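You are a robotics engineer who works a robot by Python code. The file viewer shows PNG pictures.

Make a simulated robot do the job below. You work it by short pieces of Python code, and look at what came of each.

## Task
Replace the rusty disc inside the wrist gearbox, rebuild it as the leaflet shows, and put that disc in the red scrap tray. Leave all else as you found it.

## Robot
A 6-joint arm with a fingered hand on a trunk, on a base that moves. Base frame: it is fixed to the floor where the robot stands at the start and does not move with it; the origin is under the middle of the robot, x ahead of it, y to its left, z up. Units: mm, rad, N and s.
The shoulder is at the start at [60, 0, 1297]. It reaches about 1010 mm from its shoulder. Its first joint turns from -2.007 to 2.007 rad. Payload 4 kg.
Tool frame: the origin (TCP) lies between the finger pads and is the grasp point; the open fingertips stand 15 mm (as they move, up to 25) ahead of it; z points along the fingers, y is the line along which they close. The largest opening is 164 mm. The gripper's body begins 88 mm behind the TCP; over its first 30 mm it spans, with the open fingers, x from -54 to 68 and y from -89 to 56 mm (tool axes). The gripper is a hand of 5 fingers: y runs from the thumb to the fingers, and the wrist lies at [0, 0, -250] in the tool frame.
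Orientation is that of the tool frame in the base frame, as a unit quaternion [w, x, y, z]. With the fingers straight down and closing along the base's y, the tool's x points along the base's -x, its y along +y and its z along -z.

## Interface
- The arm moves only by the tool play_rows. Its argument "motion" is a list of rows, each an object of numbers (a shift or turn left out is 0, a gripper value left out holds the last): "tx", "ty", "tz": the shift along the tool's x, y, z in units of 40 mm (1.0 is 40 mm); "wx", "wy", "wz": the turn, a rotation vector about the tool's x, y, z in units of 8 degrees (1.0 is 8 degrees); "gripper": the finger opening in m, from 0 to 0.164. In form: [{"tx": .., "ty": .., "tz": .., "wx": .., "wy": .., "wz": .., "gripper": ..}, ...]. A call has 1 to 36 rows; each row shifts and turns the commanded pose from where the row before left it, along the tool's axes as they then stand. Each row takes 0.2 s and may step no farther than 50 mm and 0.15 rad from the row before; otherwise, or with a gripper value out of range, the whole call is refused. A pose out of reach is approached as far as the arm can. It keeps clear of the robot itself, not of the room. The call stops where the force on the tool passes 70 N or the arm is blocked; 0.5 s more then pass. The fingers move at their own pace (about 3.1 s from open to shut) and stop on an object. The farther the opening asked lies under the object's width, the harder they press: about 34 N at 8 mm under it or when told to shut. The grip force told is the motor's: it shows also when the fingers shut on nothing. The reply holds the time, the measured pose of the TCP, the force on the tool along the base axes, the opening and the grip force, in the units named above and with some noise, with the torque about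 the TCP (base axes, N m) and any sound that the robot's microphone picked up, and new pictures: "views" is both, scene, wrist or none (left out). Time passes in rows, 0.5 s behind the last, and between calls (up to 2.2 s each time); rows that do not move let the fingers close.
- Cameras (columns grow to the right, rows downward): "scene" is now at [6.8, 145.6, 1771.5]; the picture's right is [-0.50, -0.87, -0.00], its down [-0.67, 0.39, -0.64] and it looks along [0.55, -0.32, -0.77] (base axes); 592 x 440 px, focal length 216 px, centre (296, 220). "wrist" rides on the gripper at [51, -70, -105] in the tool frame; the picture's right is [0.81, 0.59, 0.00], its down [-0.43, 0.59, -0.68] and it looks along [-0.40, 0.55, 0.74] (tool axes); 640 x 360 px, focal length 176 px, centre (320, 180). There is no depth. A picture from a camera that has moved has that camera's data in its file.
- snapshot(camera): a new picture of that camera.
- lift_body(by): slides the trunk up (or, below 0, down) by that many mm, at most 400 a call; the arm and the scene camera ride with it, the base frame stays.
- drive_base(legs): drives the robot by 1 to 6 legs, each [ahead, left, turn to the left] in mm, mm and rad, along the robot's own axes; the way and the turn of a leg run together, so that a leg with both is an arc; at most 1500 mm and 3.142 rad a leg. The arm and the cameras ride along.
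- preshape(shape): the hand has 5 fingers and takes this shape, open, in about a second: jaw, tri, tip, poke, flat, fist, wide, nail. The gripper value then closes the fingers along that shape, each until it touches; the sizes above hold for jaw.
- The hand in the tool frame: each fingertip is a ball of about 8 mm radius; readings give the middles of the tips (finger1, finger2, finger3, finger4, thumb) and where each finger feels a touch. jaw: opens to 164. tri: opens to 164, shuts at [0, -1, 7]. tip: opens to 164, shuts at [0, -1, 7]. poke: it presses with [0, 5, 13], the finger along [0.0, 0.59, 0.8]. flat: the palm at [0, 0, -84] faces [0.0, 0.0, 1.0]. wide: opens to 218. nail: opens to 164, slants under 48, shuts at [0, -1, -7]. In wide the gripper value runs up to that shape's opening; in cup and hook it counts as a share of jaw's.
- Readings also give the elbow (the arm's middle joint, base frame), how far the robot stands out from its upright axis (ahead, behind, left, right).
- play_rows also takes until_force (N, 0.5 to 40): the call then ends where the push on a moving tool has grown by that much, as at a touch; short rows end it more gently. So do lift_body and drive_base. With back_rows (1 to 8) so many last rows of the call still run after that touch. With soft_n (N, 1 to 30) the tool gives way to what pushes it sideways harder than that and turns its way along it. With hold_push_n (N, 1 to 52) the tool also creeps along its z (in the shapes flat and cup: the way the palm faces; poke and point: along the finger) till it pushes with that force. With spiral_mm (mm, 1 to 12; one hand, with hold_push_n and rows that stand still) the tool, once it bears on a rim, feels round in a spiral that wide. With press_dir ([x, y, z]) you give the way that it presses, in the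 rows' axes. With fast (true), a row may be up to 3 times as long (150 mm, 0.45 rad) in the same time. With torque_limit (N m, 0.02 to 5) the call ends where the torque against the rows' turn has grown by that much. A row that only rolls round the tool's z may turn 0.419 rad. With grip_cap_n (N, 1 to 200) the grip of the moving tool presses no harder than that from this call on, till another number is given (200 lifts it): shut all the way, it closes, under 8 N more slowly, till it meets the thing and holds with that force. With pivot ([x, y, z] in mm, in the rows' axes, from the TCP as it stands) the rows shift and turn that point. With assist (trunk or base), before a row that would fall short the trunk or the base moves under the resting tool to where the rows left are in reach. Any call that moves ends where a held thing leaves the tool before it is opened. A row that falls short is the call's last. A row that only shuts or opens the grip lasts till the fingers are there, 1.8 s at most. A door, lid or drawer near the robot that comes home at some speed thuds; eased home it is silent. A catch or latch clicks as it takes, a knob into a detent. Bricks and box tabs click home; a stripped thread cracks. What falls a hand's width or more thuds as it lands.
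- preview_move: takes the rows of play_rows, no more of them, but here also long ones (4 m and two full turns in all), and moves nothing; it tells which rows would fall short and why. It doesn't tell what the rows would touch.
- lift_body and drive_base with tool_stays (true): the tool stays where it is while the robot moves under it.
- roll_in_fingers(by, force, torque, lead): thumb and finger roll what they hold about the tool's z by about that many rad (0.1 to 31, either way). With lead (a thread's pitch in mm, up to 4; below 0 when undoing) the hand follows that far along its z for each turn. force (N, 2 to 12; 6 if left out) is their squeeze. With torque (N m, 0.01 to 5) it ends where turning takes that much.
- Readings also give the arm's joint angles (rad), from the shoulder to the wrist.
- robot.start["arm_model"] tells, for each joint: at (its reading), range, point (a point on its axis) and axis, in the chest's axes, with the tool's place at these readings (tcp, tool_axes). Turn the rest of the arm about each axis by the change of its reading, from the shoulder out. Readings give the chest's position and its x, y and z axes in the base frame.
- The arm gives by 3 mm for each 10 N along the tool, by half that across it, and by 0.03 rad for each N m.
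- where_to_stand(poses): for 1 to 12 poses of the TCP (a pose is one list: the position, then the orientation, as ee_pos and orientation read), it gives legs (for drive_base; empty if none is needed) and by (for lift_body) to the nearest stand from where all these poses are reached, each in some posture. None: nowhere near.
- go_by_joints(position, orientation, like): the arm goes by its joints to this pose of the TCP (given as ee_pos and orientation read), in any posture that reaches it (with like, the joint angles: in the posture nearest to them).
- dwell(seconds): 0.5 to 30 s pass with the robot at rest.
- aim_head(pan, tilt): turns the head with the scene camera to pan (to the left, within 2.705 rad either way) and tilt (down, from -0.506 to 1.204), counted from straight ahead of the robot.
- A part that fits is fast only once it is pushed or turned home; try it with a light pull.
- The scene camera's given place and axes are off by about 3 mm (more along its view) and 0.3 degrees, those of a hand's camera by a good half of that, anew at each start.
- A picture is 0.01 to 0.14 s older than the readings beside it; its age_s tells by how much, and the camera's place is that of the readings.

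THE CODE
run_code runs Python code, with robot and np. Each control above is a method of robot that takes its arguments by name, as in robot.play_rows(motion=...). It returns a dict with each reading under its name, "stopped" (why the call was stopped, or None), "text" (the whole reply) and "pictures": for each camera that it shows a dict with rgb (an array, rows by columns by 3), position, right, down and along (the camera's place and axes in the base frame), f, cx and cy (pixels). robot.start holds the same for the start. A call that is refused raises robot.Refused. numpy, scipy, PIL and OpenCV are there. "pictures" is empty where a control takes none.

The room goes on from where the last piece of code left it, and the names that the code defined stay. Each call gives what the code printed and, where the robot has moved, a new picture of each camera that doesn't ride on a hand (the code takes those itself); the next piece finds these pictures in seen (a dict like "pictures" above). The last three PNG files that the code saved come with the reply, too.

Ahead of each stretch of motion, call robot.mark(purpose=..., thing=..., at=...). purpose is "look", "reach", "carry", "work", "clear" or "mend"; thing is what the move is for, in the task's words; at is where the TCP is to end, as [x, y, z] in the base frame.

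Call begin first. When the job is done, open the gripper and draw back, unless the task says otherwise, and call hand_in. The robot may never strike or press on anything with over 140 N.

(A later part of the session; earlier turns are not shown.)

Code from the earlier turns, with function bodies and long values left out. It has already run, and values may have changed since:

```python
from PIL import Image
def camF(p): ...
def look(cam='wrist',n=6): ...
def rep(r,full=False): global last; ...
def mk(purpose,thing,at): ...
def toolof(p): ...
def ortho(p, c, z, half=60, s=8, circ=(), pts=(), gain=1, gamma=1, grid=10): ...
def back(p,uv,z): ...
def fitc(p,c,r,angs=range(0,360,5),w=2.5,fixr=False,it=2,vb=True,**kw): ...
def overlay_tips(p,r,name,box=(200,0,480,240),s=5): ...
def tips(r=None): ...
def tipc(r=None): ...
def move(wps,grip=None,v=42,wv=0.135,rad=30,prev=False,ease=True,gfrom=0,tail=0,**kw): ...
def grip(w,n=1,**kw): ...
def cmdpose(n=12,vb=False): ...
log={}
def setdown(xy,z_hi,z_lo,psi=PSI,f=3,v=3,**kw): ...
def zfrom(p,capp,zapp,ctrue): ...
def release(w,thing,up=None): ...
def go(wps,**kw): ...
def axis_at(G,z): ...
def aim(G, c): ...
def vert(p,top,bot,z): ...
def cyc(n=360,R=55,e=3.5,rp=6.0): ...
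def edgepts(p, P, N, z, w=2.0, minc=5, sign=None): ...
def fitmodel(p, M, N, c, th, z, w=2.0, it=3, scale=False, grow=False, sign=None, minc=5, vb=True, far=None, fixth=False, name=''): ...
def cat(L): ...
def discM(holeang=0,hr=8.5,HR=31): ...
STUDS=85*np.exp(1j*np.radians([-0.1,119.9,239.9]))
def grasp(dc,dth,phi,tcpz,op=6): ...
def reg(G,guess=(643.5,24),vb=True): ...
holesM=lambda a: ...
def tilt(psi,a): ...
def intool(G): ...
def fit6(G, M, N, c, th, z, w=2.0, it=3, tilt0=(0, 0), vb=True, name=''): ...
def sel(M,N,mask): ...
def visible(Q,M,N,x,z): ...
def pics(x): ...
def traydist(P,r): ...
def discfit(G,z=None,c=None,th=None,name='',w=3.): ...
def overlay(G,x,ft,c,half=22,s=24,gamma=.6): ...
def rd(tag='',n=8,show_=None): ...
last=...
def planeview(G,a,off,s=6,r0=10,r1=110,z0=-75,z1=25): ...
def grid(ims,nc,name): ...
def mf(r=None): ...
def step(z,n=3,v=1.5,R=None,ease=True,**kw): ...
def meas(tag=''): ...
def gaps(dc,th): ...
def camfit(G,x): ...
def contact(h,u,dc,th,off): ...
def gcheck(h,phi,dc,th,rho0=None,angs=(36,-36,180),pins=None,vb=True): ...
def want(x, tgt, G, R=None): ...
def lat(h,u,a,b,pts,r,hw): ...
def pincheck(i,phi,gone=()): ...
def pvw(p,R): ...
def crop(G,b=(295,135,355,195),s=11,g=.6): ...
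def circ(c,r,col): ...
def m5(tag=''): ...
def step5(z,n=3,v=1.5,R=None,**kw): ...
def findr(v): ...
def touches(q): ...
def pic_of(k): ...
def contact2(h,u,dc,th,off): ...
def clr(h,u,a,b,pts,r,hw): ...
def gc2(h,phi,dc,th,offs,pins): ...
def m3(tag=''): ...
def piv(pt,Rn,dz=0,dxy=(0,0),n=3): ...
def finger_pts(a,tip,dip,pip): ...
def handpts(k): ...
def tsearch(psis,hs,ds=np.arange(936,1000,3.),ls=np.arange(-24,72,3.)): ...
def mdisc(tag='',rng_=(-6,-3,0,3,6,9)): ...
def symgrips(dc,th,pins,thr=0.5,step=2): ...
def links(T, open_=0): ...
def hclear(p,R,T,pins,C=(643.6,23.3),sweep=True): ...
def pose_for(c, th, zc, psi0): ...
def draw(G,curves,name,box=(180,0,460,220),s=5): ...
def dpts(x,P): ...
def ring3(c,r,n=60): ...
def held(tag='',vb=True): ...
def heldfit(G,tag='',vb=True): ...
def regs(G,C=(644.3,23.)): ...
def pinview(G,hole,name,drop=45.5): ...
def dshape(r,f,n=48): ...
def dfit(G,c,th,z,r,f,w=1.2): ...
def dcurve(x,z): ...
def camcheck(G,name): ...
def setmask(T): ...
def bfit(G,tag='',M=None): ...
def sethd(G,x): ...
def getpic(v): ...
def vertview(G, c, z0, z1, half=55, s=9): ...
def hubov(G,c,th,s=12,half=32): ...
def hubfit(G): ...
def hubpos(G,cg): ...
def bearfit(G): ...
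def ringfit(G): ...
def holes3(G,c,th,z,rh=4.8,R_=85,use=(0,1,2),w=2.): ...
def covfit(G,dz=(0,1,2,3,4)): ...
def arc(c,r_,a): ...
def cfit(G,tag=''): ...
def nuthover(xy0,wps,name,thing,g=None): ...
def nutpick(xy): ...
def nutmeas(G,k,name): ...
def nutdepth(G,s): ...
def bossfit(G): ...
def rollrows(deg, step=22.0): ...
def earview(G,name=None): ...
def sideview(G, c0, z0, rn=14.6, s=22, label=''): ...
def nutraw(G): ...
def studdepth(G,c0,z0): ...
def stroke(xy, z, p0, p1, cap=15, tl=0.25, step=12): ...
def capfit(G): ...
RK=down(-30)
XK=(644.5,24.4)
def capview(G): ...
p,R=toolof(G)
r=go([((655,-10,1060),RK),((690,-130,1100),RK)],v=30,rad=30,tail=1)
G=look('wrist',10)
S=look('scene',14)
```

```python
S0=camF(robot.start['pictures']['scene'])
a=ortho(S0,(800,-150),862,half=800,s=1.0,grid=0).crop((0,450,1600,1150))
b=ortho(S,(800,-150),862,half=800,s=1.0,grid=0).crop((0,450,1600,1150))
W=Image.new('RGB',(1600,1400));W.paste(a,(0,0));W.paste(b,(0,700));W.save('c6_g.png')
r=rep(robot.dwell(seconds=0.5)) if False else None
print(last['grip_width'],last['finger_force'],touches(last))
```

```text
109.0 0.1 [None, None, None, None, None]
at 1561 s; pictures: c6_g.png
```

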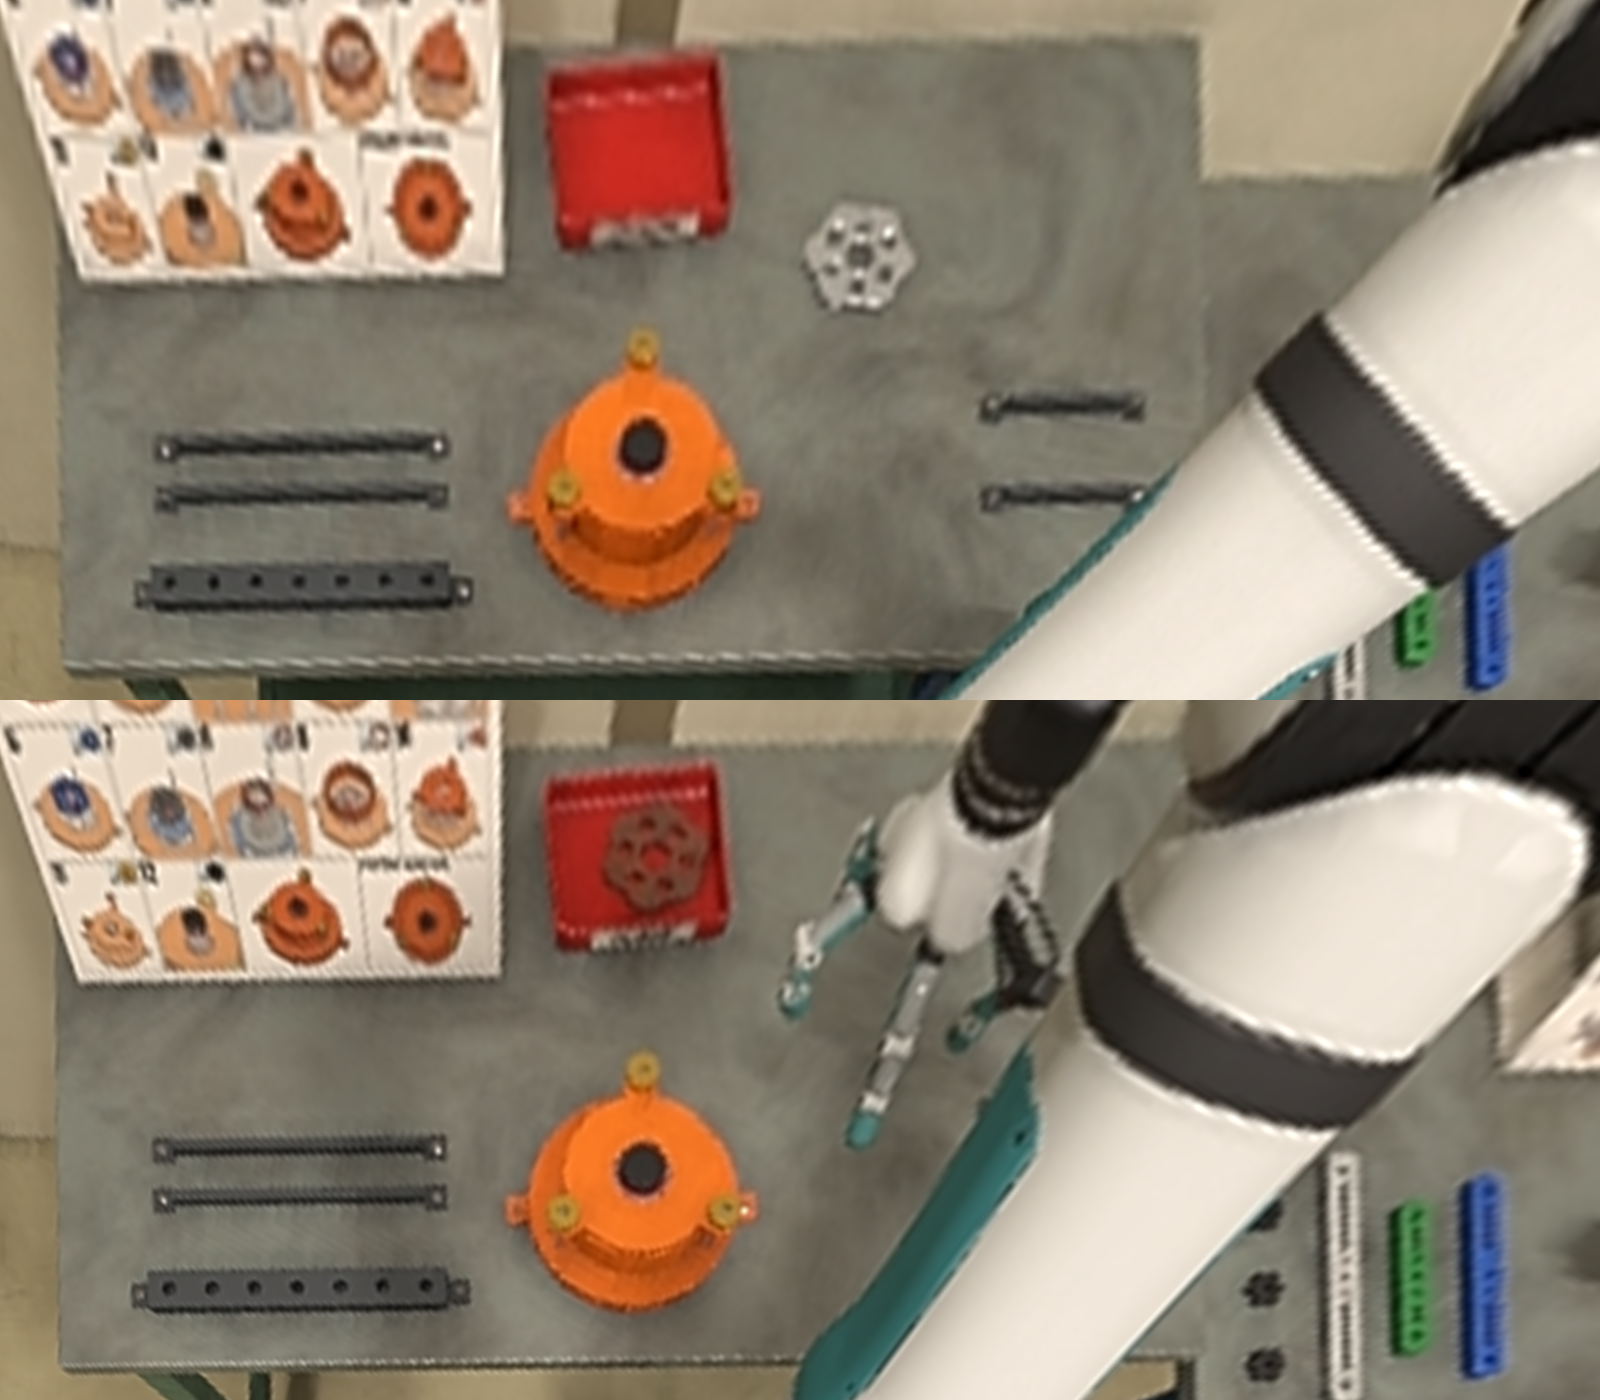

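Request:
hand_in()

```text
Handed in.
```

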